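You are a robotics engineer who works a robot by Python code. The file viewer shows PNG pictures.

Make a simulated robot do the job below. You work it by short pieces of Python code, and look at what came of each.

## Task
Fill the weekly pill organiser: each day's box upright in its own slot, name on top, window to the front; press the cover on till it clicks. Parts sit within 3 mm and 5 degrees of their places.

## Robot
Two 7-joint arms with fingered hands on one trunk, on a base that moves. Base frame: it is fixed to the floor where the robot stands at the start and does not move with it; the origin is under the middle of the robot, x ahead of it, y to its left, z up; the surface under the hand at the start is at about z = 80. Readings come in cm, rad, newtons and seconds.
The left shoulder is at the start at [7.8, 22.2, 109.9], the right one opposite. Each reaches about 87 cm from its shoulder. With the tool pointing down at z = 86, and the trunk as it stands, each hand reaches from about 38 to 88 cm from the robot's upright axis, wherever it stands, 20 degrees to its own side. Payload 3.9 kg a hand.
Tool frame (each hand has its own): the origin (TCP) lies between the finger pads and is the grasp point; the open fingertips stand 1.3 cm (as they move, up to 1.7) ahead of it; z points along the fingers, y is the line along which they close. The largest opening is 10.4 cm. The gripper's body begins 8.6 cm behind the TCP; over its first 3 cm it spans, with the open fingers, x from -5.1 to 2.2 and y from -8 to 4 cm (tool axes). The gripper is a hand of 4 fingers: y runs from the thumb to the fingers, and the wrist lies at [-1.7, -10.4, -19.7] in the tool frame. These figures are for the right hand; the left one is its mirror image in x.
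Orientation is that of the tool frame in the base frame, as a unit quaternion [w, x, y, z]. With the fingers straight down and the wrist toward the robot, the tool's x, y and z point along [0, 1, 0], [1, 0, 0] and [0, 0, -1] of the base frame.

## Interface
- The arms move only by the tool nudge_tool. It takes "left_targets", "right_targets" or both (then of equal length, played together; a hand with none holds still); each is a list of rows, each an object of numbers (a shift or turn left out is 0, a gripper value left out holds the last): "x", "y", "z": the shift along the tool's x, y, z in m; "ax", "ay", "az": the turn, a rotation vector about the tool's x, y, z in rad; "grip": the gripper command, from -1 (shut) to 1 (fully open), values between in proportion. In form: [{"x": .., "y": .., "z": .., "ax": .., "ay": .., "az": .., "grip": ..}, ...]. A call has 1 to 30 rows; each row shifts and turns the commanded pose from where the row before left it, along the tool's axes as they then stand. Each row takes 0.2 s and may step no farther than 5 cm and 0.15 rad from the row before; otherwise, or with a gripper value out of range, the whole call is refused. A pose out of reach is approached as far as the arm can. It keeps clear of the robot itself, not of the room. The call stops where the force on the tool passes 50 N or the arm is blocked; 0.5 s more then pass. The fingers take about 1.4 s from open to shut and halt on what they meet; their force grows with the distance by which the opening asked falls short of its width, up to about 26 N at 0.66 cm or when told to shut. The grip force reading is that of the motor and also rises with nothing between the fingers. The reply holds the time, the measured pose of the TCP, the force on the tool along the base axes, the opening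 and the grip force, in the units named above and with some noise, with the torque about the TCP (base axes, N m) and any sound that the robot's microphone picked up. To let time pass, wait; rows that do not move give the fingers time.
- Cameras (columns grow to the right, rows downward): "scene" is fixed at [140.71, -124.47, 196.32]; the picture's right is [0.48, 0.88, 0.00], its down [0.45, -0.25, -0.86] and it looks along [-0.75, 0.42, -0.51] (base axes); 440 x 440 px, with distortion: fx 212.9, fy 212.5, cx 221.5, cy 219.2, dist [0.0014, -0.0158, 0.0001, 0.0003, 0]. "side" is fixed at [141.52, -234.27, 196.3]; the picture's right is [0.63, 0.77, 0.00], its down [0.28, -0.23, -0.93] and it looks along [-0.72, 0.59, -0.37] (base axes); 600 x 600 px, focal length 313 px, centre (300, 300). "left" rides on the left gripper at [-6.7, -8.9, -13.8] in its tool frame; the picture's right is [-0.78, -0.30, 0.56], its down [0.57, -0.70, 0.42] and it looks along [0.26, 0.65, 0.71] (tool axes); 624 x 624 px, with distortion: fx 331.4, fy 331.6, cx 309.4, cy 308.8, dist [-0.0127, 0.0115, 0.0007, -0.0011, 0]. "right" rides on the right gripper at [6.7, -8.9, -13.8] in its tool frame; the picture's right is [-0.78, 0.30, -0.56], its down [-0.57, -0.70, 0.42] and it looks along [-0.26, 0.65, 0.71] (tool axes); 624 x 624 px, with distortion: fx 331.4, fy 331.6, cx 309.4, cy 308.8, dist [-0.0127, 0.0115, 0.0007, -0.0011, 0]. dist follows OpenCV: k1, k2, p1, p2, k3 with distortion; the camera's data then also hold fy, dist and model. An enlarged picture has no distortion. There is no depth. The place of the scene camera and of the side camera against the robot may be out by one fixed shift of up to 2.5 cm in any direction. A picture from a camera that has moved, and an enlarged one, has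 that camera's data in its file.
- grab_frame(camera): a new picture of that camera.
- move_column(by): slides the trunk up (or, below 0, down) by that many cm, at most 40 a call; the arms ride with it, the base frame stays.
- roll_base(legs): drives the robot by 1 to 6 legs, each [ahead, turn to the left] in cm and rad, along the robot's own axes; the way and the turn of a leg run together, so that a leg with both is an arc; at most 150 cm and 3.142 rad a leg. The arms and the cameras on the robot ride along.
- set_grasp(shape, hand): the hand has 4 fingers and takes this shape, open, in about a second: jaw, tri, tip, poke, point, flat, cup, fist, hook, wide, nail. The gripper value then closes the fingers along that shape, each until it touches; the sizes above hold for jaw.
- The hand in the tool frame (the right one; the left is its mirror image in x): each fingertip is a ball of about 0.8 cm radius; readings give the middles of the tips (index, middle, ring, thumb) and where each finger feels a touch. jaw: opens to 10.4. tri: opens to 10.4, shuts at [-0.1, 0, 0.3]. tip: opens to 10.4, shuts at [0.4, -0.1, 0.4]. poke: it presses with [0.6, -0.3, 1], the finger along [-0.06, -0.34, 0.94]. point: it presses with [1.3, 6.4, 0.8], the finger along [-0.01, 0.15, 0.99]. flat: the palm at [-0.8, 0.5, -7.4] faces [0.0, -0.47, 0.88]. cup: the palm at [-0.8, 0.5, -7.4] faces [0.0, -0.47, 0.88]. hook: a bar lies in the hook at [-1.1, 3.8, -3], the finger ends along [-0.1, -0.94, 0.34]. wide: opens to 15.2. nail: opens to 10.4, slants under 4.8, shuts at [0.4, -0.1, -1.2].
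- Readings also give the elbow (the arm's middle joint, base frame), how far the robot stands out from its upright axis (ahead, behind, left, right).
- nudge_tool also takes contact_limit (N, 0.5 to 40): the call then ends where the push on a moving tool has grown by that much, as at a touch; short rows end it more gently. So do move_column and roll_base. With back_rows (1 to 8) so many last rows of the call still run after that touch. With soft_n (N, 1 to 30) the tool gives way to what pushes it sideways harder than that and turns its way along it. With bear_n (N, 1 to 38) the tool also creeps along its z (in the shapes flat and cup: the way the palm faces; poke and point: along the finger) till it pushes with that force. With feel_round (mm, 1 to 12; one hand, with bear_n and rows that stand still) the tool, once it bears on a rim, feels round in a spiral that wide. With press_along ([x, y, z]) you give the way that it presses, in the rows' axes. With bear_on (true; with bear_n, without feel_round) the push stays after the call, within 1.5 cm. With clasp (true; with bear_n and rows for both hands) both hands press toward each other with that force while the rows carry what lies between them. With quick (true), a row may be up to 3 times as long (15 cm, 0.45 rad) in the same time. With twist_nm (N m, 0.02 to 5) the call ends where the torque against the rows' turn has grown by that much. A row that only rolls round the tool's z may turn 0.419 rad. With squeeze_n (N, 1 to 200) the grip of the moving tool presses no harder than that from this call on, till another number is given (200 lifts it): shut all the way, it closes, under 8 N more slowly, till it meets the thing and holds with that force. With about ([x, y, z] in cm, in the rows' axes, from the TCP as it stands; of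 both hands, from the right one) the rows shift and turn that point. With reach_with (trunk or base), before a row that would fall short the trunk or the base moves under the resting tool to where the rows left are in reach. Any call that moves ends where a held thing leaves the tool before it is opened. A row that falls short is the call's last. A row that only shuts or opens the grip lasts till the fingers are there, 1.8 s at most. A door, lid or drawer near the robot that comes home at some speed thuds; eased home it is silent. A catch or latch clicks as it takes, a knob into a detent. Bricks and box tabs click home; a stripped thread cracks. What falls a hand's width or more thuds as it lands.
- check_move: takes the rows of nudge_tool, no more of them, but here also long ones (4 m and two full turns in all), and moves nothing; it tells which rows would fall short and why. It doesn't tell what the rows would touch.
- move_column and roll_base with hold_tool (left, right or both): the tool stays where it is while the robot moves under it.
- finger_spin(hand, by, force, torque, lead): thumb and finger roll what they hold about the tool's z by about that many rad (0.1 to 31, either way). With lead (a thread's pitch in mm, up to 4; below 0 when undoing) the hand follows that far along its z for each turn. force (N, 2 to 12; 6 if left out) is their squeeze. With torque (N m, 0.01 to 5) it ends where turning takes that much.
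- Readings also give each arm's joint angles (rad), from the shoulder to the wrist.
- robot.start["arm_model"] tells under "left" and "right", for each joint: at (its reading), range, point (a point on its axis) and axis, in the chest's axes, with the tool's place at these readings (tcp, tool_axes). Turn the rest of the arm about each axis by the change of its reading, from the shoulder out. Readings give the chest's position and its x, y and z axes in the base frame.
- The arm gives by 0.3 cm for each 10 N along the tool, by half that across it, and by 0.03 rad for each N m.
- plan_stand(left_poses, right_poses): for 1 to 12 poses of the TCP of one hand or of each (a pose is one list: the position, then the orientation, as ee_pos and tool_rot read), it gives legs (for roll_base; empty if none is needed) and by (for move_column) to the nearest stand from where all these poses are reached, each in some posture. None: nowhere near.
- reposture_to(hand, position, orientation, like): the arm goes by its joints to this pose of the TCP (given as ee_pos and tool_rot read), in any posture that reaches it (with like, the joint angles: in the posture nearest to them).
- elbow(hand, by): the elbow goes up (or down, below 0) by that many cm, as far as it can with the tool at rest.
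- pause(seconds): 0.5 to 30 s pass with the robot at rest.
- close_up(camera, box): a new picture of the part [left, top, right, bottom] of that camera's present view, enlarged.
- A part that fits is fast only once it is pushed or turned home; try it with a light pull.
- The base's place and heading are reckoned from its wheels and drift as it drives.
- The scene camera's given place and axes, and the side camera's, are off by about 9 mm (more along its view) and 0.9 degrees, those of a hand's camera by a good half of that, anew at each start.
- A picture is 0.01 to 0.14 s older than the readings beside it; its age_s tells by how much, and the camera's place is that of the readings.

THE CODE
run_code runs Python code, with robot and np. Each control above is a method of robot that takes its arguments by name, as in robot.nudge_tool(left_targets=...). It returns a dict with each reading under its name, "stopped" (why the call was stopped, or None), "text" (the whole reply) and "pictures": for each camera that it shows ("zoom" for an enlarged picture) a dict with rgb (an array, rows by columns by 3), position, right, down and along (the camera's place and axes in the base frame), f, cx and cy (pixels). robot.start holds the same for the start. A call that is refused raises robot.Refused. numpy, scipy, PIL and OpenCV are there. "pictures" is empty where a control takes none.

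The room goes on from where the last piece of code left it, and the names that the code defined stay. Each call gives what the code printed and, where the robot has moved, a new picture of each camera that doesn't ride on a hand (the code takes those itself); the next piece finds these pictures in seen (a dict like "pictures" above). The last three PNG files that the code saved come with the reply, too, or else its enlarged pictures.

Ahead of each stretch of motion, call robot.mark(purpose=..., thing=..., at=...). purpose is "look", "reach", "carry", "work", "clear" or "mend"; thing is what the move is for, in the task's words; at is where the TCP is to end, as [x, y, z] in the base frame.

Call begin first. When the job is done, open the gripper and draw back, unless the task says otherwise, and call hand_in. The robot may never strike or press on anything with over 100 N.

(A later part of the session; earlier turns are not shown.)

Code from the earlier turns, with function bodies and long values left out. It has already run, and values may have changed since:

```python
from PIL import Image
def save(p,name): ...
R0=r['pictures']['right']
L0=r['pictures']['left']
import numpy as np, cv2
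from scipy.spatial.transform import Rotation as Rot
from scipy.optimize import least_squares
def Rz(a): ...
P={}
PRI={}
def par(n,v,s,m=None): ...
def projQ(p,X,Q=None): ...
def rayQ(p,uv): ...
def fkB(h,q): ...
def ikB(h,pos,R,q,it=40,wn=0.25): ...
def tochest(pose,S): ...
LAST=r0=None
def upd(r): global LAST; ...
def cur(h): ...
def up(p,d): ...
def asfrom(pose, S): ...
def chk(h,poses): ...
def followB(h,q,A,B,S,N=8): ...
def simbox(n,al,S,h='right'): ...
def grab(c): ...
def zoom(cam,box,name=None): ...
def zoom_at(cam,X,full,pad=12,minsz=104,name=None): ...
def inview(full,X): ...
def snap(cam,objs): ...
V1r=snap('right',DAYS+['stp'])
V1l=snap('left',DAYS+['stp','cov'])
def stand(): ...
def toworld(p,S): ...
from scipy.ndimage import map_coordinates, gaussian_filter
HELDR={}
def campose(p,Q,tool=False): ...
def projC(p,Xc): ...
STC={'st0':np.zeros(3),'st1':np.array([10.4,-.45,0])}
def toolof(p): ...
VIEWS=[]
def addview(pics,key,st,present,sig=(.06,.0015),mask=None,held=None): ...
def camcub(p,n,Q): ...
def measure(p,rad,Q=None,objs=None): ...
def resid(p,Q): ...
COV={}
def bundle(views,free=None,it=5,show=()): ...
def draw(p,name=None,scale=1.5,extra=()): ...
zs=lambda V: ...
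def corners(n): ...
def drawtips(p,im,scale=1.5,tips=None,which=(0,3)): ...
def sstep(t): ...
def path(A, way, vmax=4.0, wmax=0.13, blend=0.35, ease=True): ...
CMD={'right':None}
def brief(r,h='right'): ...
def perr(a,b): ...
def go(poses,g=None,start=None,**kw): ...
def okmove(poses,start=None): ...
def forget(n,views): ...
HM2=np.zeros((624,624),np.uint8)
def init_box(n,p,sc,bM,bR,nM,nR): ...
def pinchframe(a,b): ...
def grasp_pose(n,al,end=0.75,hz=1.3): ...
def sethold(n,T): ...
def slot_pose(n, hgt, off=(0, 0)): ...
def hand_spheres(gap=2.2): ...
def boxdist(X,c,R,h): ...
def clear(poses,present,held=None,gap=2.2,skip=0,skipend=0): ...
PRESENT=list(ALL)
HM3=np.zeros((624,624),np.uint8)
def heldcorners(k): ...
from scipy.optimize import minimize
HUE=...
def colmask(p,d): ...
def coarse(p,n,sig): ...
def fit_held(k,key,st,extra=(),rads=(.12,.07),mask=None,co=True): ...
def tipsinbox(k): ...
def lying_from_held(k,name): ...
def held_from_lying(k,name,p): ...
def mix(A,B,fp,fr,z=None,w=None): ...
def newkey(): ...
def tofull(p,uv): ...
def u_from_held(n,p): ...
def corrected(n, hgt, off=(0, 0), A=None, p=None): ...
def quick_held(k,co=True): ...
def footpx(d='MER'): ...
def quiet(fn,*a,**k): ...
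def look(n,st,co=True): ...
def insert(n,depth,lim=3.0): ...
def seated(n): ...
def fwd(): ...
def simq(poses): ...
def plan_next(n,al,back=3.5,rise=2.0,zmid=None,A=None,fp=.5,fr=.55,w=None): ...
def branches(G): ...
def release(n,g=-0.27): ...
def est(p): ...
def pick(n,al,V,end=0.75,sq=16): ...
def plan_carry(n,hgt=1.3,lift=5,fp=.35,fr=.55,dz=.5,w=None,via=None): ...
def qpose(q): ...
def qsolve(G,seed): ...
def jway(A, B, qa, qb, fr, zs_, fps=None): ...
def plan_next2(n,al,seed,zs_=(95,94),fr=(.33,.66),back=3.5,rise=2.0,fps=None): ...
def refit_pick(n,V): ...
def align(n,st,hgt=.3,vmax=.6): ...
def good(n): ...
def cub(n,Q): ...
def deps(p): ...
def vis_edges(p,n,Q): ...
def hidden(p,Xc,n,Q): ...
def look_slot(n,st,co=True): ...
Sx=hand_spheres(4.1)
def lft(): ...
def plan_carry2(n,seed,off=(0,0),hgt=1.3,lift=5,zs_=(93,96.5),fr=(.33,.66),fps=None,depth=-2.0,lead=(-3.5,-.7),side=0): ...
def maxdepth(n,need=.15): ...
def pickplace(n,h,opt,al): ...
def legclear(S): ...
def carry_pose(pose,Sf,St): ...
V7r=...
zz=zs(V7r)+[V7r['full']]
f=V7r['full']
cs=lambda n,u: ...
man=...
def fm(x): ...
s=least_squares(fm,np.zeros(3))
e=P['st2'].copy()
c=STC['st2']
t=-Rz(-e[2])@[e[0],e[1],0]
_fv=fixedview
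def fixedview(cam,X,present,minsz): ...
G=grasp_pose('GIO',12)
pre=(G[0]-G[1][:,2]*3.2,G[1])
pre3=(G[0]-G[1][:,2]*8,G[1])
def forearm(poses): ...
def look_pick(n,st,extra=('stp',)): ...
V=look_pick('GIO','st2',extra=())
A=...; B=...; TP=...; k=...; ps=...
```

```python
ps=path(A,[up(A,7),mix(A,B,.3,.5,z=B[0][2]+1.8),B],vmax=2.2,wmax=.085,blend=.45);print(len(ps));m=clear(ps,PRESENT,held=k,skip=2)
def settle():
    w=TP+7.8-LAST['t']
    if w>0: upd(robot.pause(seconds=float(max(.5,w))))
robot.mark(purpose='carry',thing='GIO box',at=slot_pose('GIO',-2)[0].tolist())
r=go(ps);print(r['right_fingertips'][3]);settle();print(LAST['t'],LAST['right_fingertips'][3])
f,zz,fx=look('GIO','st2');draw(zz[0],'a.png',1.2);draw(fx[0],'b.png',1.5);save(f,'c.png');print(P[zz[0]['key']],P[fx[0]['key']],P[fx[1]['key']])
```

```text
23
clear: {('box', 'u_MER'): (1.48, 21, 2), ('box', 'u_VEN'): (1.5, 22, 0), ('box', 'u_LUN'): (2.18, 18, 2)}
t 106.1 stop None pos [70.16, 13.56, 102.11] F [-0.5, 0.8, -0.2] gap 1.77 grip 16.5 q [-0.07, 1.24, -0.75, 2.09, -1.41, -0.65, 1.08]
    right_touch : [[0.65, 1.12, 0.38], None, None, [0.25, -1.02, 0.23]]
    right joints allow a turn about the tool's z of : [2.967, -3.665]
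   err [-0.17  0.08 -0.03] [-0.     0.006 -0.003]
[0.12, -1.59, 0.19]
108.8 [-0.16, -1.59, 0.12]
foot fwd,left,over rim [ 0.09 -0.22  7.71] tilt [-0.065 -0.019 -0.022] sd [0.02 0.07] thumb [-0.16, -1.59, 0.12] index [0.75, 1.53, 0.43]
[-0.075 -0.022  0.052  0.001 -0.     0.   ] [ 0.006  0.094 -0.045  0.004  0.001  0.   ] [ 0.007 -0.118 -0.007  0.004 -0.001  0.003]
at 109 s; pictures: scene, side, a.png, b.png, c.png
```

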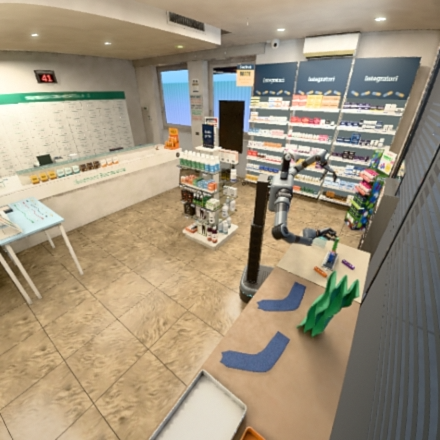

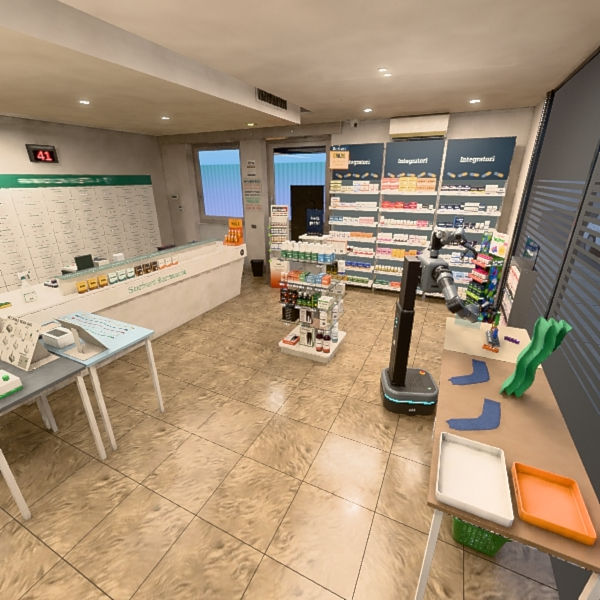

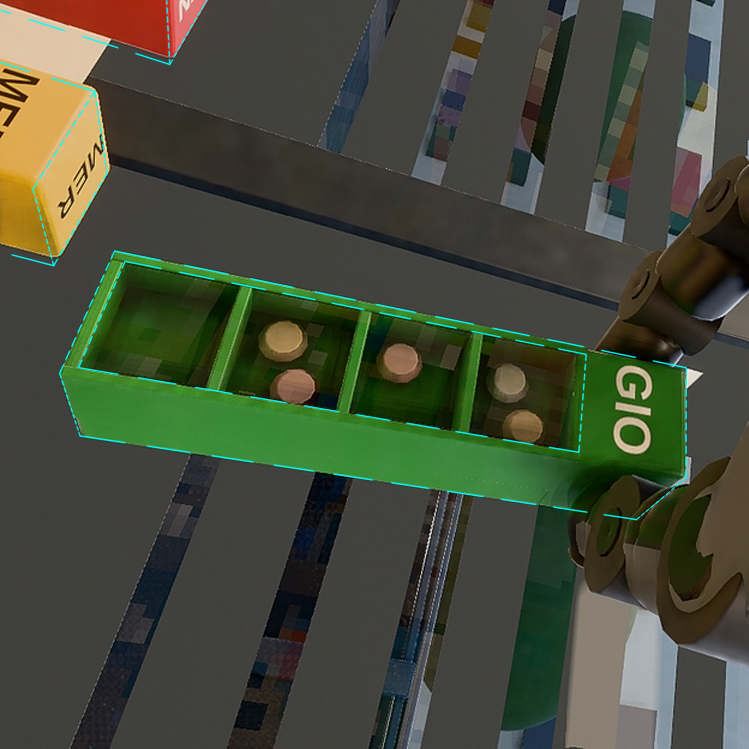

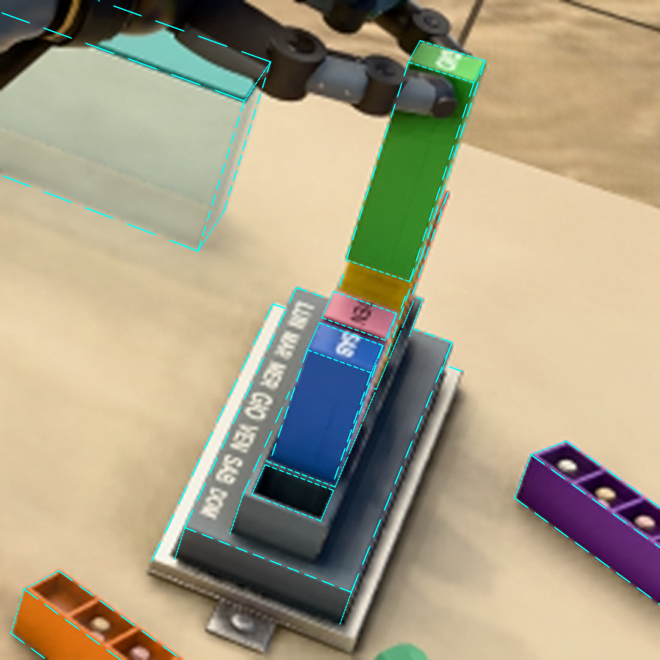

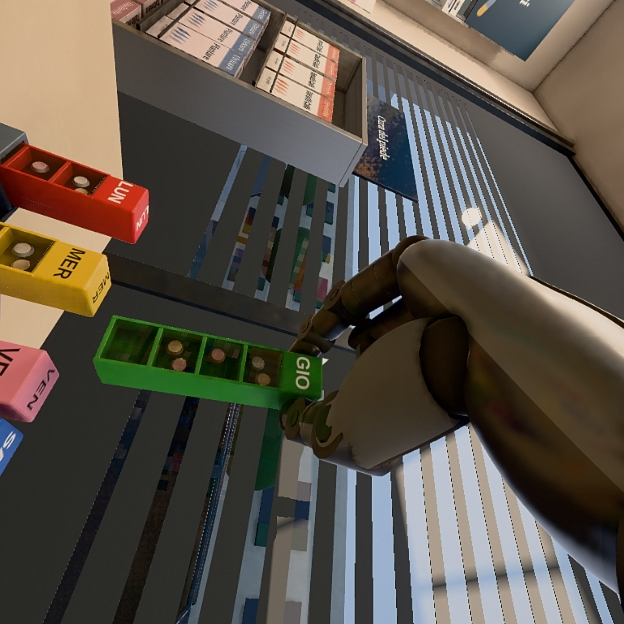

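```python
def look_gap(n,st):
    k='h_'+n;u='u_'+n;key=newkey();f=grab('right');h0=P[k].copy();PRI[k]=(h0,np.array([.05,.05,.05,.01,.006,.03]))
    T,Rt=cur('right');c,R,h=cub(k,P);foot=np.r_[T+(c+(np.array([(a,b,d) for a in(-1,-.5) for b in(-1,1) for d in(-1,1)])*h)@R.T)@Rt.T,corners('s_'+n)]
    zz=[zoom_at('right',heldcorners(k),f,pad=22),zoom_at('right',corners('blk'),f,pad=10),zoom_at('right',foot,f,pad=14)]
    addview(zz,key,st,PRESENT,mask=HM3,held=k,sig=(.15,.003))
    fixed=[m for m in PRESENT if m!='cov' and m[:2]!='u_']
    for rad in(.25,.12):
        for p in zz: measure(p,rad,objs=fixed)
        quiet(bundle,zz,free=[key],it=3)
    for rad in(.15,.08):
        for p in zz: measure(p,rad,objs=fixed+[k])
        quiet(bundle,zz,free=[k,key],it=3)
    v=u_from_held(n,zz[0]);par(u,v,[.05,.2,.1,.02,.006,.012]);print('in-hand change',np.round(P[k]-h0,3),'first',np.round(v,3))
    X=np.r_[corners(u),corners('stp')];fx=[fixedview('scene',X,PRESENT+[u],36),fixedview('side',X,PRESENT+[u],40)]
    for p in fx:
        for rad in(.4,.25): measure(p,rad,objs=fixed);quiet(bundle,[p],free=[p['key']],it=2)
    for rad in(.1,.06):
        for p in zz: p['present']=PRESENT+[u,'s_'+u];measure(p,rad,objs=fixed+[u,'s_'+u])
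        for p in fx: measure(p,.25,objs=fixed+[u])
        quiet(bundle,zz+fx,free=[u,key]+[p['key'] for p in fx],it=3)
    c,R,h=camcub(zz[0],u,P);o,Rc=campose(zz[0],P,True);P[k]=np.r_[o+Rc@c,Rot.from_matrix(HELDR[k].T@Rc@R).as_rotvec()]
    v=P[u].copy();v[2]-=P['blk'][2];print('foot fwd,left,over rim',np.round(v[:3],2),'tilt',np.round(v[3:],3),'sd',np.round(COV[u][:2],2),'thumb',LAST['right_fingertips'][3],'key',np.round(P[key],3))
    return f,zz,fx
off=(0,.07)
ps=[mix(CMD['right'],corrected('GIO',6.8,off),t,t) for t in(.33,.66,1)]+[corrected('GIO',h,off) for h in np.linspace(6.3,.3,13)]
r=go(ps,contact_limit=2.5)
f,zz,fx=look_gap('GIO','st2');draw(zz[-1],'a.png',1.3);draw(zz[0],'b.png',1.0);draw(fx[0],'c.png',1.4);
```

```text
t 112.4 stop None pos [70.59, 13.17, 94.91] F [-0.6, 0.4, 0.3] gap 1.79 grip 15.4 q [-0.02, 1.13, -0.86, 1.85, -1.7, -0.69, 1.4]
    right_touch : [[0.72, 1.14, 0.42], None, None, [0.2, -0.96, 0.29]]
    right joints allow a turn about the tool's z of : [2.443, -3.665]
   err [ 0.04 -0.04  0.18] [-0.005  0.001 -0.002]
in-hand change [ 0.045  0.071  0.003 -0.002  0.001 -0.019] first [ 0.109 -0.093  5.106  0.011 -0.002 -0.005]
foot fwd,left,over rim [ 0.09 -0.1   0.32] tilt [ 0.011 -0.003 -0.004] sd [0.02 0.03] thumb [0.05, -1.67, 0.21] key [ 0.015 -0.075 -0.075  0.002  0.    -0.001]
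at 112 s; pictures: scene, side, a.png, b.png, c.png
```

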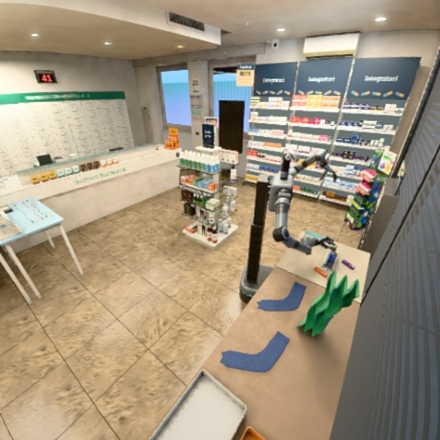

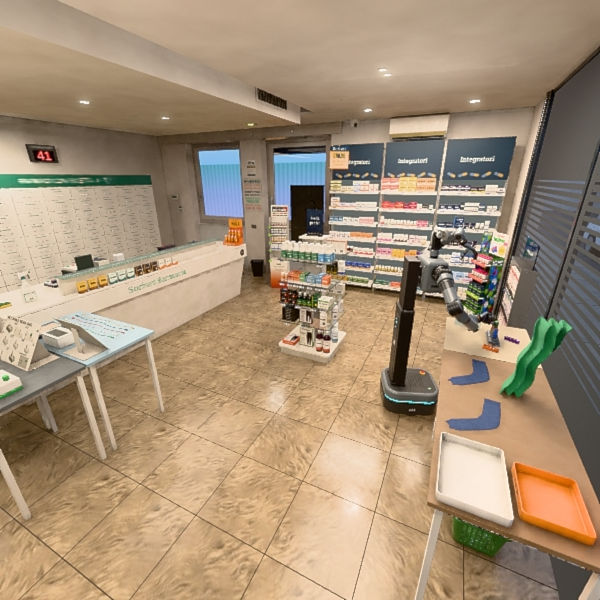

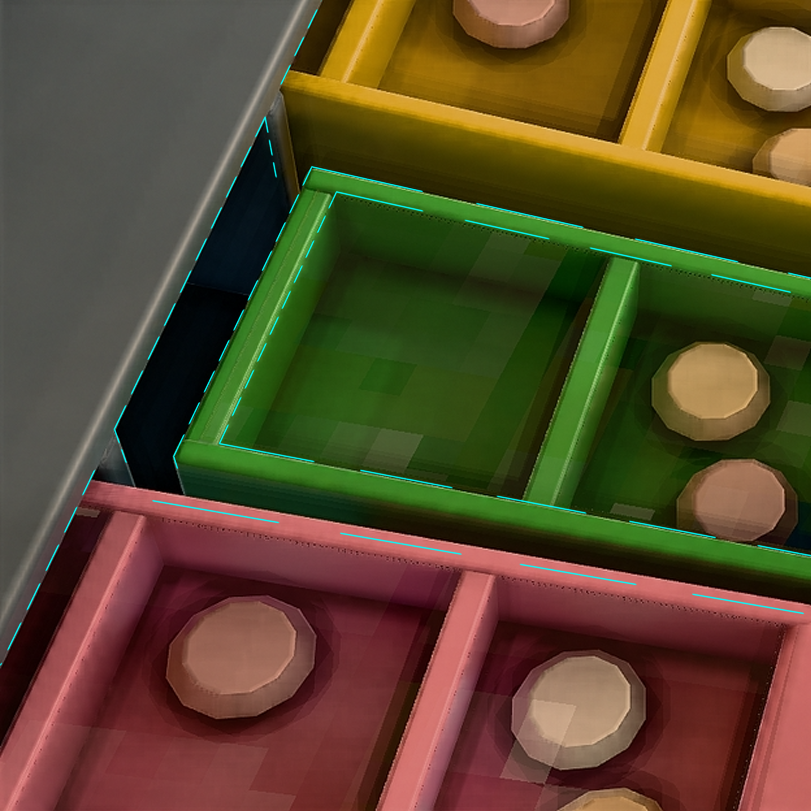

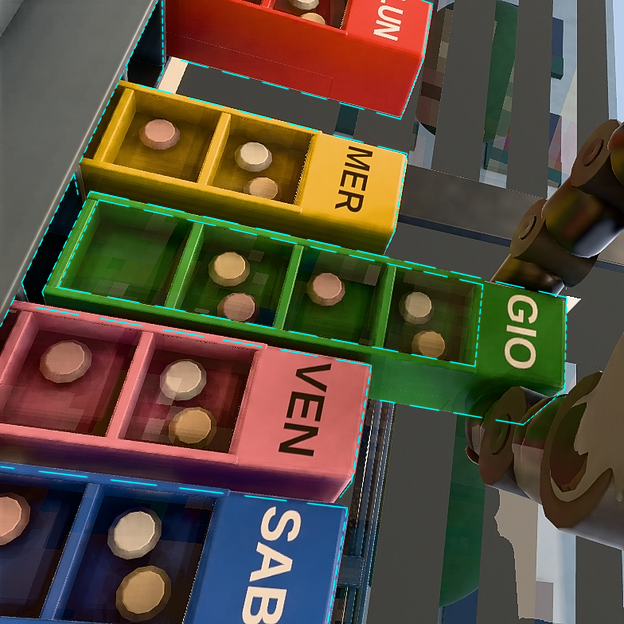

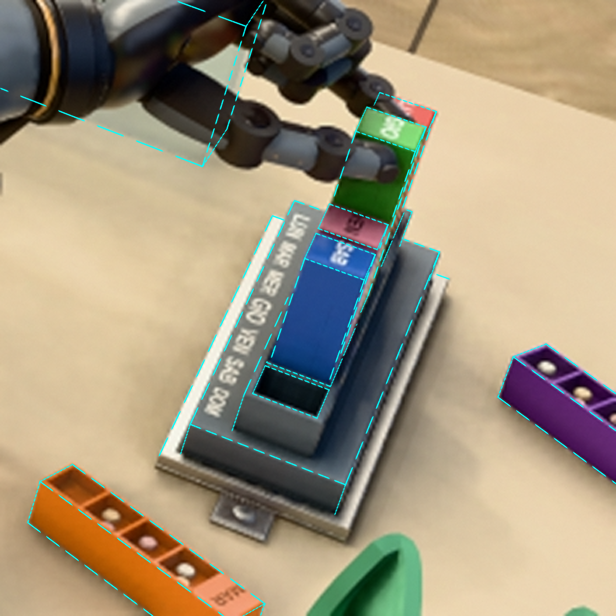

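```python
d=maxdepth('GIO',.12);print(d)
r=insert('GIO',d);zoom('right',[80,250,350,520],'b.png');
```

```text
None
Traceback (most recent call last):
  File "code81", line 3, in <module>
    r=insert('GIO',d);zoom('right',[80,250,350,520],'b.png');
  File "code47", line 4, in insert
    while hs[-1]>-depth+.01: hs.append(max(-depth,hs[-1]-.5))
                 ^^^^^^
TypeError: bad operand type for unary -: 'NoneType'
at 112 s; pictures: none, as the robot has not moved
```

```python
for d in(1.2,1.5,1.8,2.0):
    for g in(2.2,2.7): print(d,g,end=' ');clear([corrected('GIO',-d)],PRESENT,gap=g)
tipsinbox('h_GIO');print(hand_spheres(2.2)[:6])
```

```text
1.2 2.2 clear: {('hand', 'u_VEN'): (0.52, 0, 4), ('hand', 'u_SAB'): (0.67, 0, 4), ('hand', 'u_MER'): (1.06, 0, 0)}
1.2 2.7 clear: {('hand', 'u_VEN'): (0.47, 0, 4), ('hand', 'u_SAB'): (0.55, 0, 4), ('hand', 'u_MER'): (1.13, 0, 0)}
1.5 2.2 clear: {('hand', 'u_VEN'): (0.23, 0, 4), ('hand', 'u_SAB'): (0.41, 0, 4), ('hand', 'u_MER'): (0.76, 0, 0)}
1.5 2.7 clear: {('hand', 'u_VEN'): (0.17, 0, 4), ('hand', 'u_SAB'): (0.27, 0, 4), ('hand', 'u_MER'): (0.83, 0, 0)}
1.8 2.2 clear: {('hand', 'u_VEN'): (-0.07, 0, 4), ('hand', 'u_SAB'): (0.16, 0, 4), ('hand', 'u_MER'): (0.46, 0, 0)}
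1.8 2.7 clear: {('hand', 'u_VEN'): (-0.12, 0, 4), ('hand', 'u_SAB'): (0.01, 0, 4), ('hand', 'u_MER'): (0.53, 0, 0)}
2.0 2.2 clear: {('hand', 'u_VEN'): (-0.26, 0, 4), ('hand', 'u_SAB'): (0.01, 0, 4), ('hand', 'u_MER'): (0.26, 0, 0)}
2.0 2.7 clear: {('hand', 'u_VEN'): (-0.31, 0, 4), ('hand', 'u_SAB'): (-0.15, 0, 4), ('hand', 'u_MER'): (0.33, 0, 0)}
tips in box frame [array([4.205, 1.456, 0.004]), array([ 4.014, -1.819,  0.117])] touch [array([4.127, 1.073, 0.015]), array([ 4.054, -1.093,  0.06 ])]
[[ 0.83  1.8   0.5   0.8 ]
 [ 0.9   2.9  -1.2   1.  ]
 [ 1.    4.   -3.6   1.1 ]
 [ 0.05 -2.    0.33  0.85]
 [ 0.   -3.4  -1.2   1.05]
 [ 0.   -4.6  -4.    1.3 ]]
at 112 s; pictures: none, as the robot has not moved
```

```python
r=insert('GIO',1.7);zoom('right',[80,250,380,550],'b.png');
```

```text
t 113.9 stop None pos [70.52, 13.3, 92.85] F [0.5, -0.2, -0.7] gap 1.79 grip 15.8 q [0.0, 1.1, -0.89, 1.79, -1.75, -0.7, 1.44]
    right_touch : [[0.75, 1.11, 0.37], None, None, [0.23, -1.02, 0.27]]
    right joints allow a turn about the tool's z of : [2.269, -0.349]
   err [ 0.11 -0.06  0.13] [-0.003  0.008  0.005]
foot now about -1.74
at 114 s; pictures: scene, side, b.png
```

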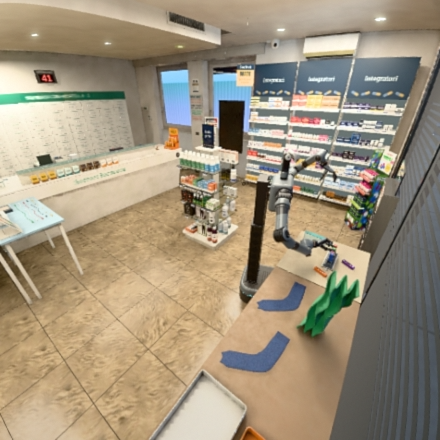

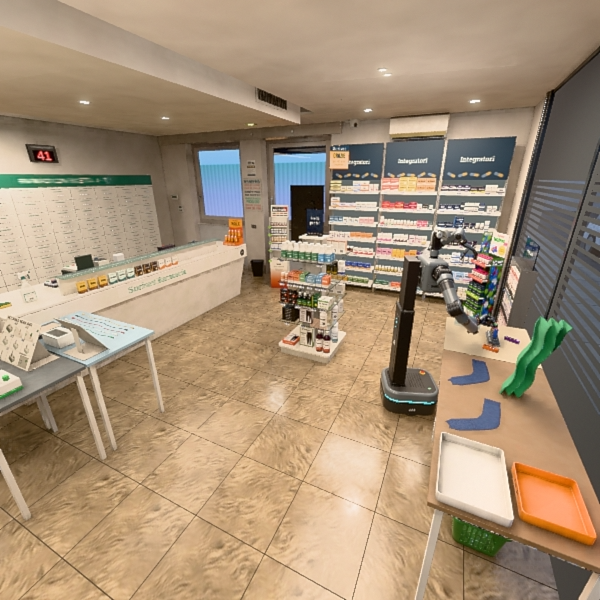

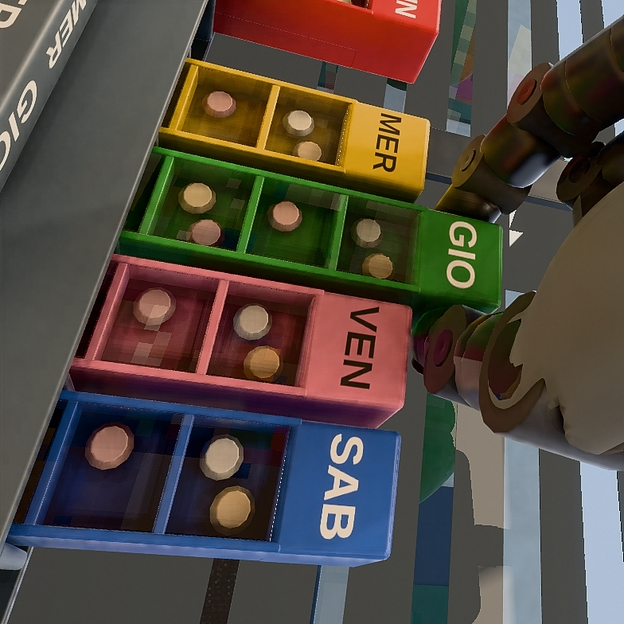

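```python
r=release('GIO',-0.48);zoom('right',[80,250,380,550],'a.png');seated('GIO')
for al in(18,):
    ps,G,ok=plan_next2('DOM',al,[1.0,0.7,-1.0,1.0,1.6,-0.9,-0.4],zs_=(100,98),back=0.5,rise=4,fps=(.3,.7));forearm(ps+[G])
    ps2,G,ok2=plan_next('DOM',al,back=.5,rise=4,zmid=100);forearm(ps2+[G])
```

```text
t 115.4 stop None pos [70.5, 13.31, 92.84] F [-0.2, 0.4, -0.8] gap 2.57 grip 0.1 q [0.0, 1.1, -0.89, 1.79, -1.75, -0.7, 1.44]
    left_mean force : [-0.06, -0.08, -0.1]
    right_mean force : [-0.05, -0.06, -0.2]
    right joints allow a turn about the tool's z of : [2.269, -0.349]
DOM 18 20 rows [85.8 20.7 81.5] [ 0.84  0.8  -0.82  0.96  1.68 -0.92 -0.38]
clear: {('hand', 'DOM'): (1.58, 19, 0)}
check: every row is in reach
sim margin 0.47 err 0.0 q end [ 0.69  0.38 -0.11  0.74  1.02 -1.08 -0.59] elbow [ 61.511  -7.993 111.123]
forearm clear 9
DOM 18 17 rows [85.8 20.7 81.5]
clear: {('hand', 'DOM'): (1.58, 16, 0)}
check: every row is in reach
sim margin 0.45 err 0.0 q end [ 0.97  0.73 -1.29  0.75  2.16 -0.7  -0.61] elbow [ 67.251  -9.712 118.976]
forearm clear 9
at 115 s; pictures: scene, side, a.png
```

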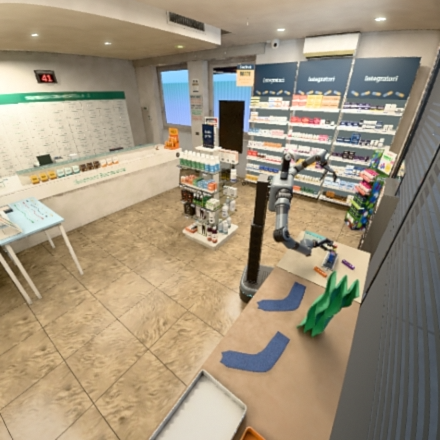

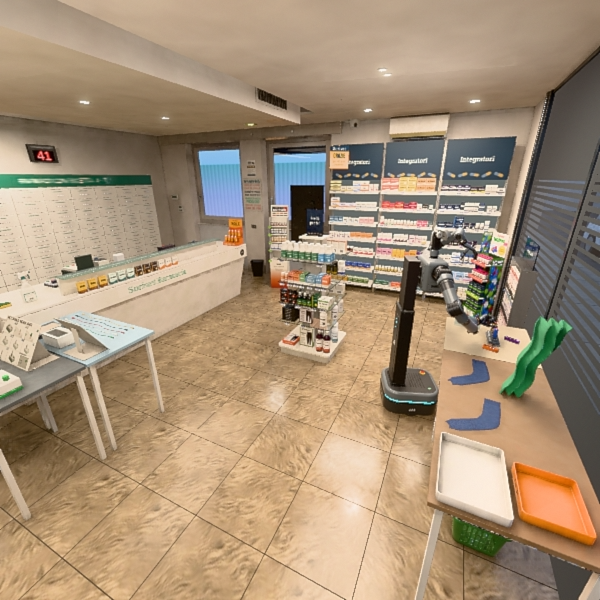

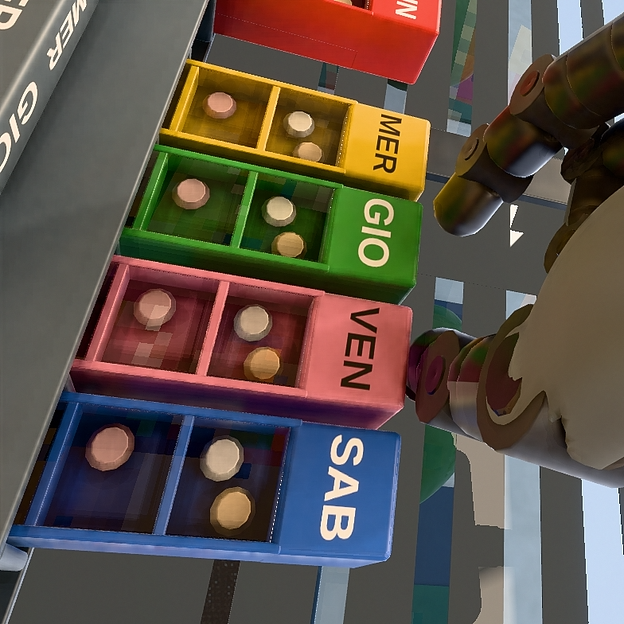

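```python
def fz(p,uv):
    o,v=rayQ(p,uv);F=fwd();return np.array([o@F,o[2]]),np.array([v@F,v[2]])
def isect(a,b):
    t=np.linalg.solve(np.c_[a[1],-b[1]],b[0]-a[0]);return a[0]+a[1]*t[0]
im=np.hstack([R0['rgb'][:320],V1r['full']['rgb'][:320]]);Image.fromarray(im).save('a.png')
def lowest_stripe(p,x):
    col=p['rgb'][:,x].astype(float);b=col[:,2]-col[:,0];L=col.mean(1);tb=np.where(L>140)[0];y1=tb[tb>5][0] if len(tb) else 400
    return [(int(y),col[y].astype(int).tolist()) for y in range(2,y1-2) if b[y]>10 and L[y]>=L[y-2:y+3].max()][-3:]
for p in(R0,V1r['full']):
    for x in(200,280): print(x,lowest_stripe(p,x))
T,Rt=G;print('wrist fwd',(T+Rt@[-1.7,-10.4,-19.7])@fwd(),'max',max(((T+Sx[:,:3]@Rt.T)@fwd()+Sx[:,3]).max() for T,Rt in ps2+[G]))
```

```text
200 [(33, [69, 73, 80]), (39, [70, 75, 81])]
280 []
200 [(82, [78, 84, 91]), (83, [78, 84, 91]), (125, [74, 79, 85])]
280 [(129, [80, 85, 93]), (134, [78, 83, 91])]
wrist fwd 85.8430158422261 max 94.75125544194965
at 115 s; pictures: a.png
```

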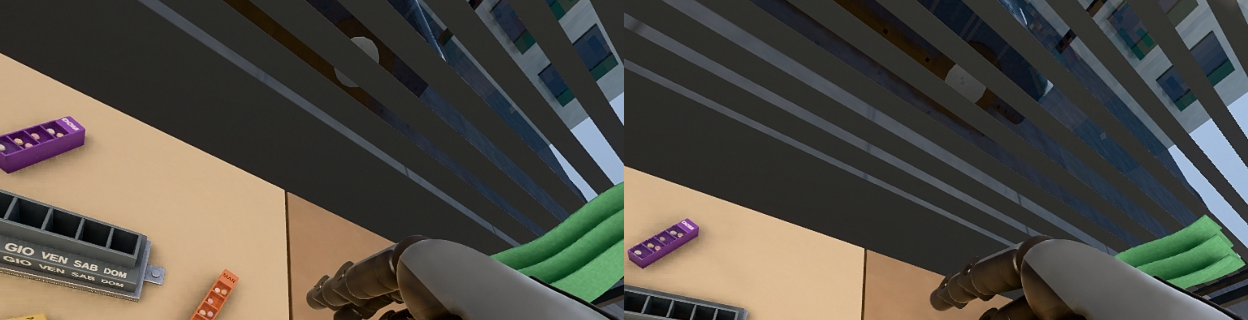

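```python
for a,b in(((200,38),(100,110)),((410,182),(300,203)),((480,232),(361,232))): print(isect(fz(R0,a),fz(V1r['full'],b)))
print(isect(fz(V1l['full'],(1,1)),fz(L0,(1,1))) if False else '')
Image.fromarray(np.zeros((8,8,3),np.uint8)).save('a.png')
```

```text
[106.119  90.42 ]
[110.025  87.639]
[113.489  84.905]
at 115 s; pictures: a.png
```

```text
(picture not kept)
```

```python
robot.mark(purpose='reach',thing='DOM box',at=G[0].tolist())
r=go(ps2,g=[-0.48]*2+[-0.22]*(len(ps2)-2))
old=P['DOM'].copy();V=look_pick('DOM','st2',extra=('stp','GIO') [:1])
```

```text
t 119.4 stop None pos [86.63, 20.65, 84.56] F [0.9, 0.1, -0.7] gap 3.89 grip 0.1 q [1.01, 0.79, -1.31, 0.81, 2.17, -0.72, -0.57]
    right joints allow a turn about the tool's z of : [0.175, -0.175]
   err [-0.12  0.03 -0.01] [0.    0.007 0.002]
BOX HAS MOVED [0.105 0.51  0.034]
DOM moved by [0.064 0.346 0.024] key [ 0.     0.    -0.057 -0.    -0.    -0.   ]
at 119 s; pictures: scene, side, b.png
```

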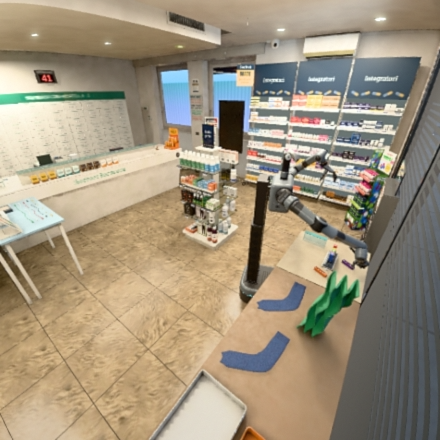

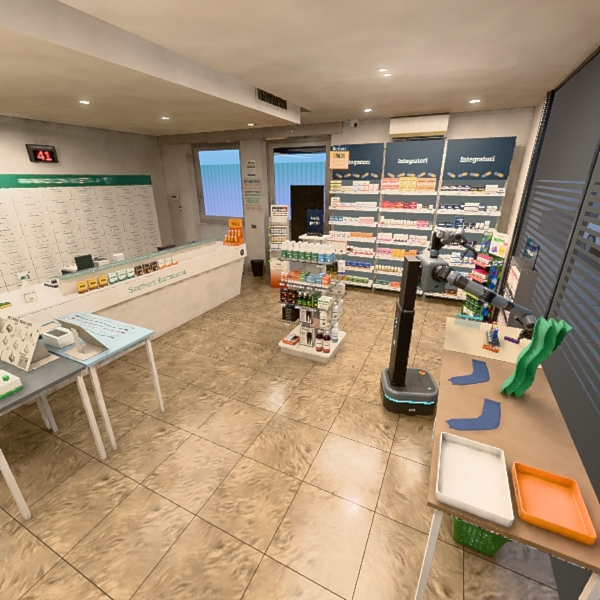

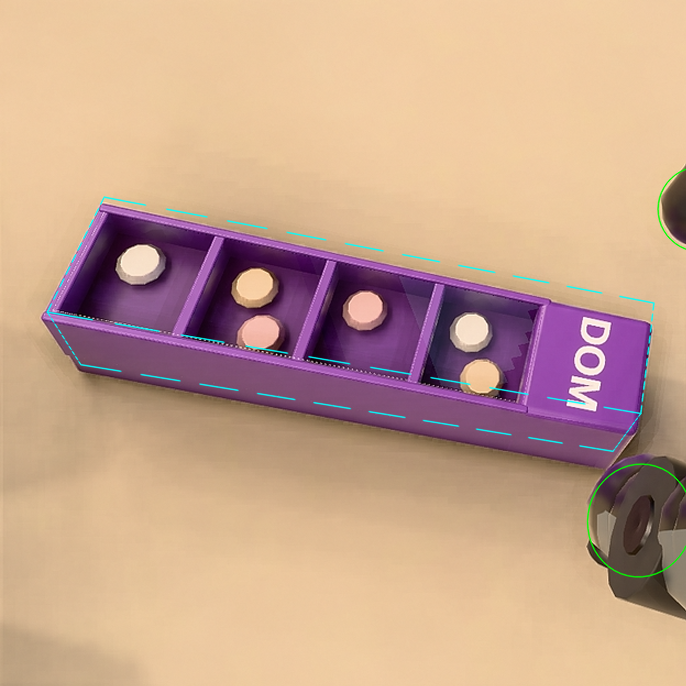

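```python
HUE['DOM']=(292,32,.27)
P['DOM']=old.copy();z=V['DOM']
for rad in(.18,.1,.07): measure(z,rad,objs=['DOM']);quiet(bundle,[z],free=['DOM',z['key']],it=3)
print(P['DOM']-old,P[z['key']]);draw(z,'b.png',1.0)
if np.abs(P['DOM']-old).max()<.3:
    k=pick('DOM',18,V);TP=LAST['t']
    if k:
        A=CMD['right'];B=slot_pose('DOM',1.3,(0,-.8));B2=slot_pose('DOM',2.0,(2.5,-3.0))
        ps=path(A,[up(A,6),mix(A,B2,.45,.55,z=B2[0][2]+.5),B2,B],vmax=2.2,wmax=.085,blend=.45);print(len(ps))
        m=clear(ps,PRESENT,held=k,skip=2);ok=okmove(ps+[slot_pose('DOM',-2)]);simq(ps+path(B,[slot_pose('DOM',-2)]));forearm(ps)
```

```text
[ 0.044  0.094 -0.002] [ 0.     0.    -0.062 -0.    -0.    -0.   ]
check: every row is in reach
t 120.5 stop None pos [85.63, 20.99, 81.65] F [-0.3, -0.2, -0.1] gap 3.89 grip 0.1 q [0.97, 0.7, -1.27, 0.71, 2.16, -0.72, -0.63]
    right joints allow a turn about the tool's z of : [0.175, 0.0]
   err [-0.18  0.16  0.12] [0.002 0.007 0.004]
t 121.8 stop None pos [85.68, 20.95, 81.66] F [0.0, 0.5, -0.4] gap 1.7 grip 16.4 q [0.97, 0.71, -1.27, 0.71, 2.16, -0.72, -0.63]
    left_mean force : [0.18, 0.02, 0.11]
    right_mean force : [0.08, 0.07, 0.16]
    right_touch : [[0.56, 0.8, 0.39], None, None, [0.1, -1.39, 0.23]]
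    right joints allow a turn about the tool's z of : [0.175, 0.0]
[[0.75, 1.23, 0.39], [-1.11, -0.44, -4.84], [-3.04, -0.77, -5.6], [-0.1, -1.87, 0.33]]
tips in box frame [array([4.149, 1.459, 0.071]), array([ 4.084, -1.755,  0.117])] touch [array([4.203, 0.993, 0.047]), array([ 4.066, -1.239,  0.235])]
[ 4.083 -1.308  1.73   0.021 -0.002  0.053]
25
clear: {('box', 'u_SAB'): (0.8, 18, 3), ('box', 'blk'): (1.3, 24, 2), ('box', 'u_VEN'): (1.45, 16, 3), ('box', 'u_GIO'): (2.3, 13, 3)}
check: every row is in reach
sim margin 0.54 err 0.0 q end [-0.56  0.14  0.01  1.84 -1.11  0.46  0.  ] elbow [ 32.673 -29.437 103.861]
forearm clear 9
at 122 s; pictures: scene, side, b.png, a.png
```

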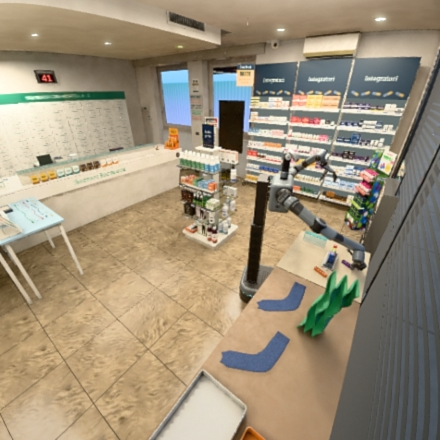

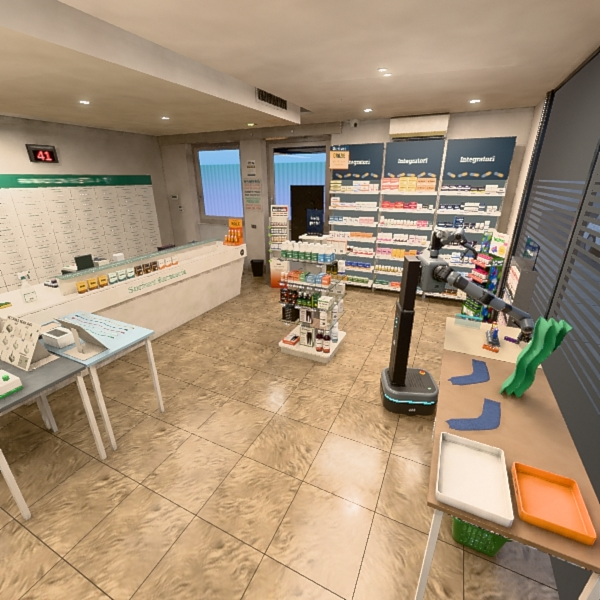

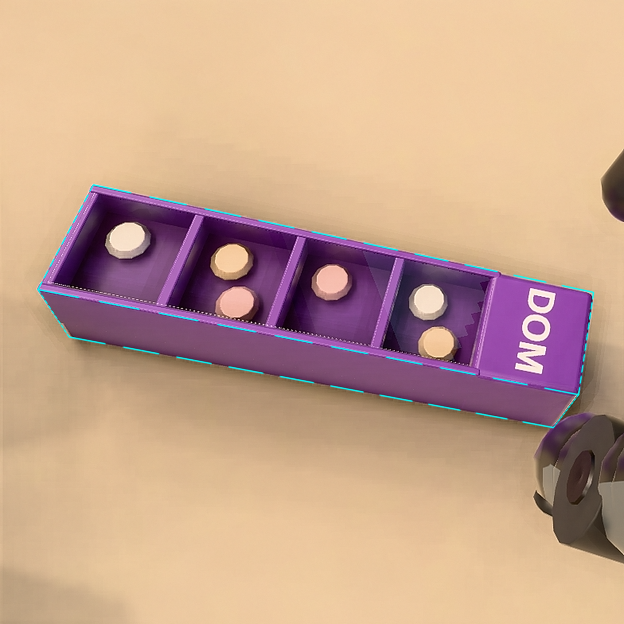

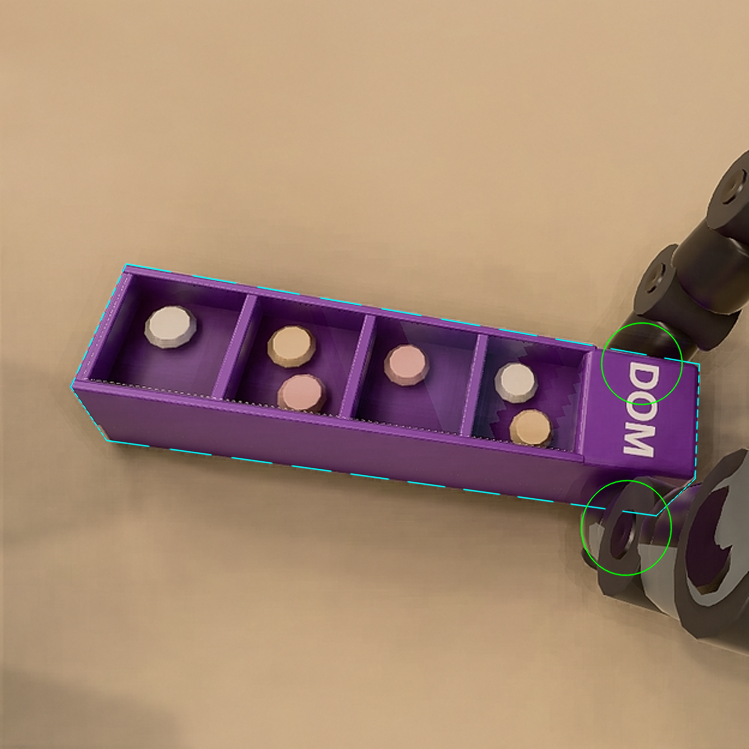

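```python
B2=slot_pose('DOM',2.0,(4.0,-3.5))
ps=path(A,[up(A,6),mix(A,B2,.35,.55,z=B2[0][2]+.5),B2,B],vmax=2.2,wmax=.085,blend=.45);print(len(ps))
m=clear(ps[:-3],PRESENT,held=k,skip=2);m2=clear(ps,PRESENT,held=k,skip=2);ok=okmove(ps+[slot_pose('DOM',-2)]);simq(ps+path(B,[slot_pose('DOM',-2)]))
if ok and m>1.5 and m2>1.0:
    robot.mark(purpose='carry',thing='DOM box',at=slot_pose('DOM',-2)[0].tolist())
    r=go(ps);print(r['right_fingertips'][3]);settle()
    f,zz,fx=look('DOM','st2');draw(zz[-1],'a.png',1.2);draw(fx[0],'b.png',1.4)
```

```text
26
clear: {('box', 'blk'): (2.22, 22, 3), ('box', 'u_SAB'): (2.34, 19, 3)}
clear: {('box', 'u_SAB'): (1.23, 25, 3), ('box', 'blk'): (1.3, 25, 2)}
check: every row is in reach
sim margin 0.56 err 0.0 q end [-0.56  0.17 -0.01  1.84 -1.07  0.44 -0.02] elbow [ 33.066 -30.01  104.012]
t 127.5 stop None pos [74.03, 5.82, 95.93] F [-0.4, -0.3, -0.9] gap 1.44 grip 15.9 q [-0.58, 0.28, -0.03, 1.94, -1.05, 0.35, 0.08]
    right_touch : [[0.66, 0.86, 0.27], None, None, [0.06, -1.28, 0.27]]
    right joints allow a turn about the tool's z of : [0.524, -0.349]
   err [0.04 0.14 0.07] [ 0.004  0.003 -0.007]
[-0.02, -1.81, 0.28]
foot fwd,left,over rim [ 0.29 -1.34  1.56] tilt [-0.042 -0.022  0.001] sd [0.02 0.02] thumb [-0.02, -1.81, 0.28] index [0.77, 1.23, 0.45]
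at 130 s; pictures: scene, side, a.png, b.png
```

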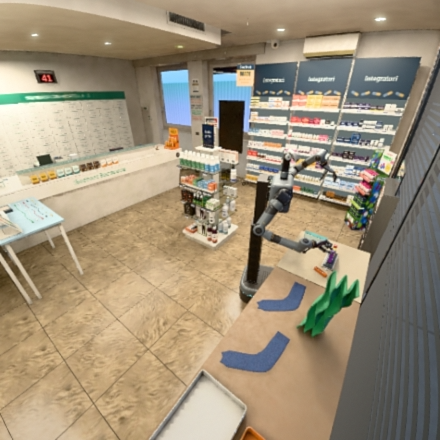

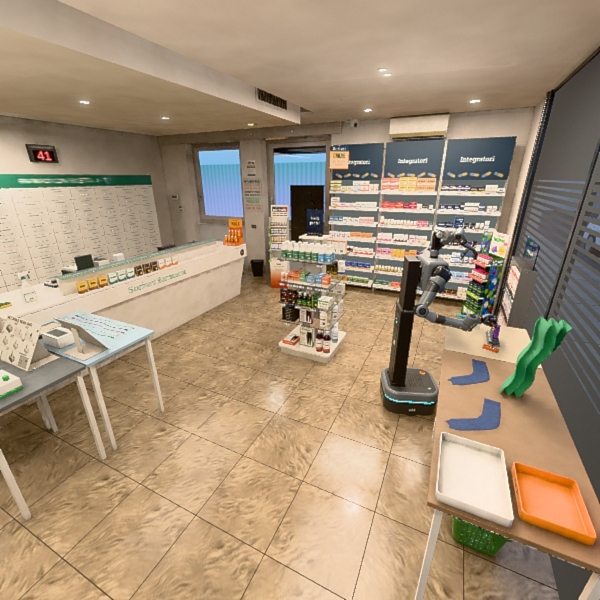

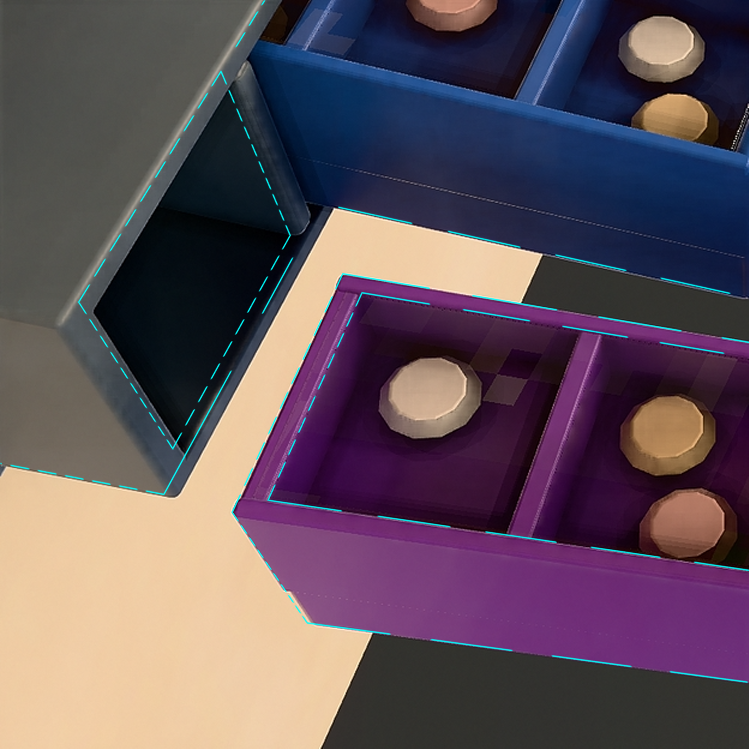

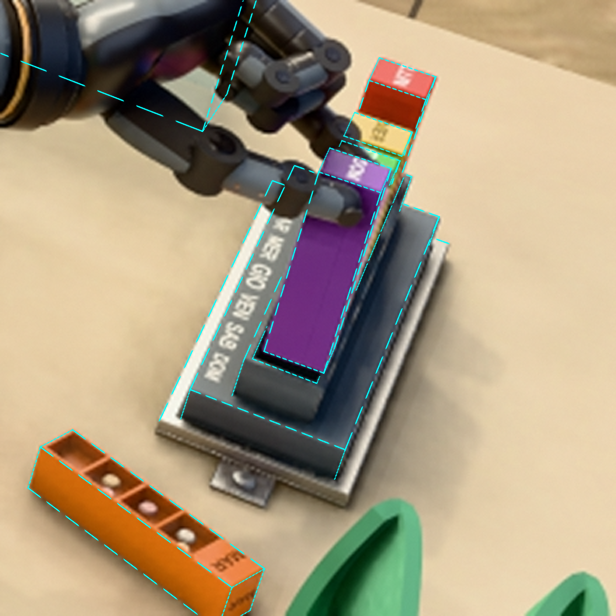

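```python
def keyfit(zz,key):
    # multi-start on the slot rims and silhouettes: best edge strength wins
    objs=[m for m in PRESENT if m!='cov' and m[:2]!='u_'];S=[]
    for p in zz:
        if '_lab' not in p: measure(p,.1,objs=objs[:1])
        Lc=p['_lab'][0];gy,gx=np.gradient(gaussian_filter(np.log(Lc+25),1.0));W=Lc.shape[0]
        for n in objs:
            E,c,R,h=vis_edges(p,n,P);cw,Rw,_=cub(n,P)
            for a,j,sj,k_,sk,sil in E:
                if not sil: continue
                N=max(4,int(h[a]*2/.25));u=np.zeros((N,3));u[:,j]=sj;u[:,k_]=sk;u[:,a]=np.linspace(-.9,.9,N);Xc=c+(u*h)@R.T
                if Xc[:,2].min()<3: continue
                x=projC(p,Xc);ok=((x>20)&(x<W-20)).all(1)&~hidden(p,Xc,n,P);xf=np.clip(np.round(tofull(p,x)),0,623).astype(int);ok&=p['mask'][xf[:,1],xf[:,0]]==0
                if ok.sum()<2: continue
                t=x[-1]-x[0];t/=np.linalg.norm(t);S.append((p,cw+(u[ok]*h)@Rw.T,np.array([-t[1],t[0]]),gx,gy))
    def sc(v):
        Q=dict(P);Q[key]=v;tot=0
        for p,X,nr,gx,gy in S:
            x=projQ(p,X,Q);cc=[x[:,1],x[:,0]];tot+=np.minimum(np.abs(map_coordinates(gx,cc,order=1)*nr[0]+map_coordinates(gy,cc,order=1)*nr[1]),.15).sum()
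        return -tot
    g=np.arange(-.3,.31,.06);c=sorted([(sc(np.r_[a*fwd()*.0+a*lft()+[0,0,b],0,0,0]),a,b) for a in g for b in g])[:4];out=[]
    for s0,a,b in c:
        x0=np.r_[a*lft()+[0,0,b],0,0,0];sx=np.array([.05]*3+[.002]*3)
        o=minimize(lambda y:sc(y*sx)+.15*((y*sx/PRI[key][1])**2).sum(),x0/sx,method='Powell',options=dict(xtol=.05,ftol=1e-3,maxfev=250));out.append((o.fun,o.x*sx))
    out.sort(key=lambda a:a[0]);P[key]=out[0][1];return out
def look2(n,st,co=True,tight=False):
    k='h_'+n;u='u_'+n;key=newkey();f=grab('right');h0=P[k].copy()
    if tight: PRI[k]=(h0,np.array([.06,.06,.06,.01,.006,.04]))
    T,Rt=cur('right');c,R,h=cub(k,P);foot=np.r_[T+(c+(np.array([(a,b,d) for a in(-1,-.5) for b in(-1,1) for d in(-1,1)])*h)@R.T)@Rt.T,corners('s_'+n)]
    zz=[zoom_at('right',heldcorners(k),f,pad=22),zoom_at('right',corners('blk'),f,pad=10),zoom_at('right',foot,f,pad=18)]
    addview(zz,key,st,PRESENT,mask=HM3,held=k,sig=(.15,.003));fixed=[m for m in PRESENT if m!='cov' and m[:2]!='u_']
    if co: coarse(zz[0],k,np.array([.3,.3,.3,.05,.05,.1]))
    keyfit(zz,key)
    for rad in(.14,.08):
        for p in zz: measure(p,rad,objs=[k])
        quiet(bundle,zz,free=[k],it=3)
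    v=u_from_held(n,zz[0]);par(u,v,[.06,.2,.1,.02,.006,.012] if tight else [1,1,1,.1,.1,.1])
    X=np.r_[corners(u),corners('stp')];fx=[fixedview('scene',X,PRESENT+[u],36),fixedview('side',X,PRESENT+[u],40)]
    for p in fx:
        for rad in(.4,.25): measure(p,rad,objs=fixed);quiet(bundle,[p],free=[p['key']],it=2)
    for rad in(.06,.05):
        for p in zz: p['present']=PRESENT+[u,'s_'+u];measure(p,rad,objs=fixed+[u,'s_'+u])
        for p in fx: measure(p,.25,objs=fixed+[u])
        quiet(bundle,zz+fx,free=[u,key]+[p['key'] for p in fx],it=3)
    c,R,h=camcub(zz[0],u,P);o,Rc=campose(zz[0],P,True);P[k]=np.r_[o+Rc@c,Rot.from_matrix(HELDR[k].T@Rc@R).as_rotvec()]
    v=P[u].copy();v[2]-=P['blk'][2];print('foot fwd,left,over rim',np.round(v[:3],2),'tilt',np.round(v[3:],3),'sd',np.round(COV[u][:2],2),'thumb',LAST['right_fingertips'][3],'key',np.round(P[key],3))
    return f,zz,fx
f,zz,fx=look2('DOM','st2',co=False);draw(zz[-1],'a.png',1.2);draw(zz[1],'b.png',1.2);
```

```text
foot fwd,left,over rim [ 0.24 -1.33  1.47] tilt [-0.046 -0.015  0.001] sd [0.02 0.02] thumb [-0.02, -1.81, 0.28] key [-0.012 -0.068 -0.08   0.     0.    -0.   ]
at 130 s; pictures: a.png, b.png
```

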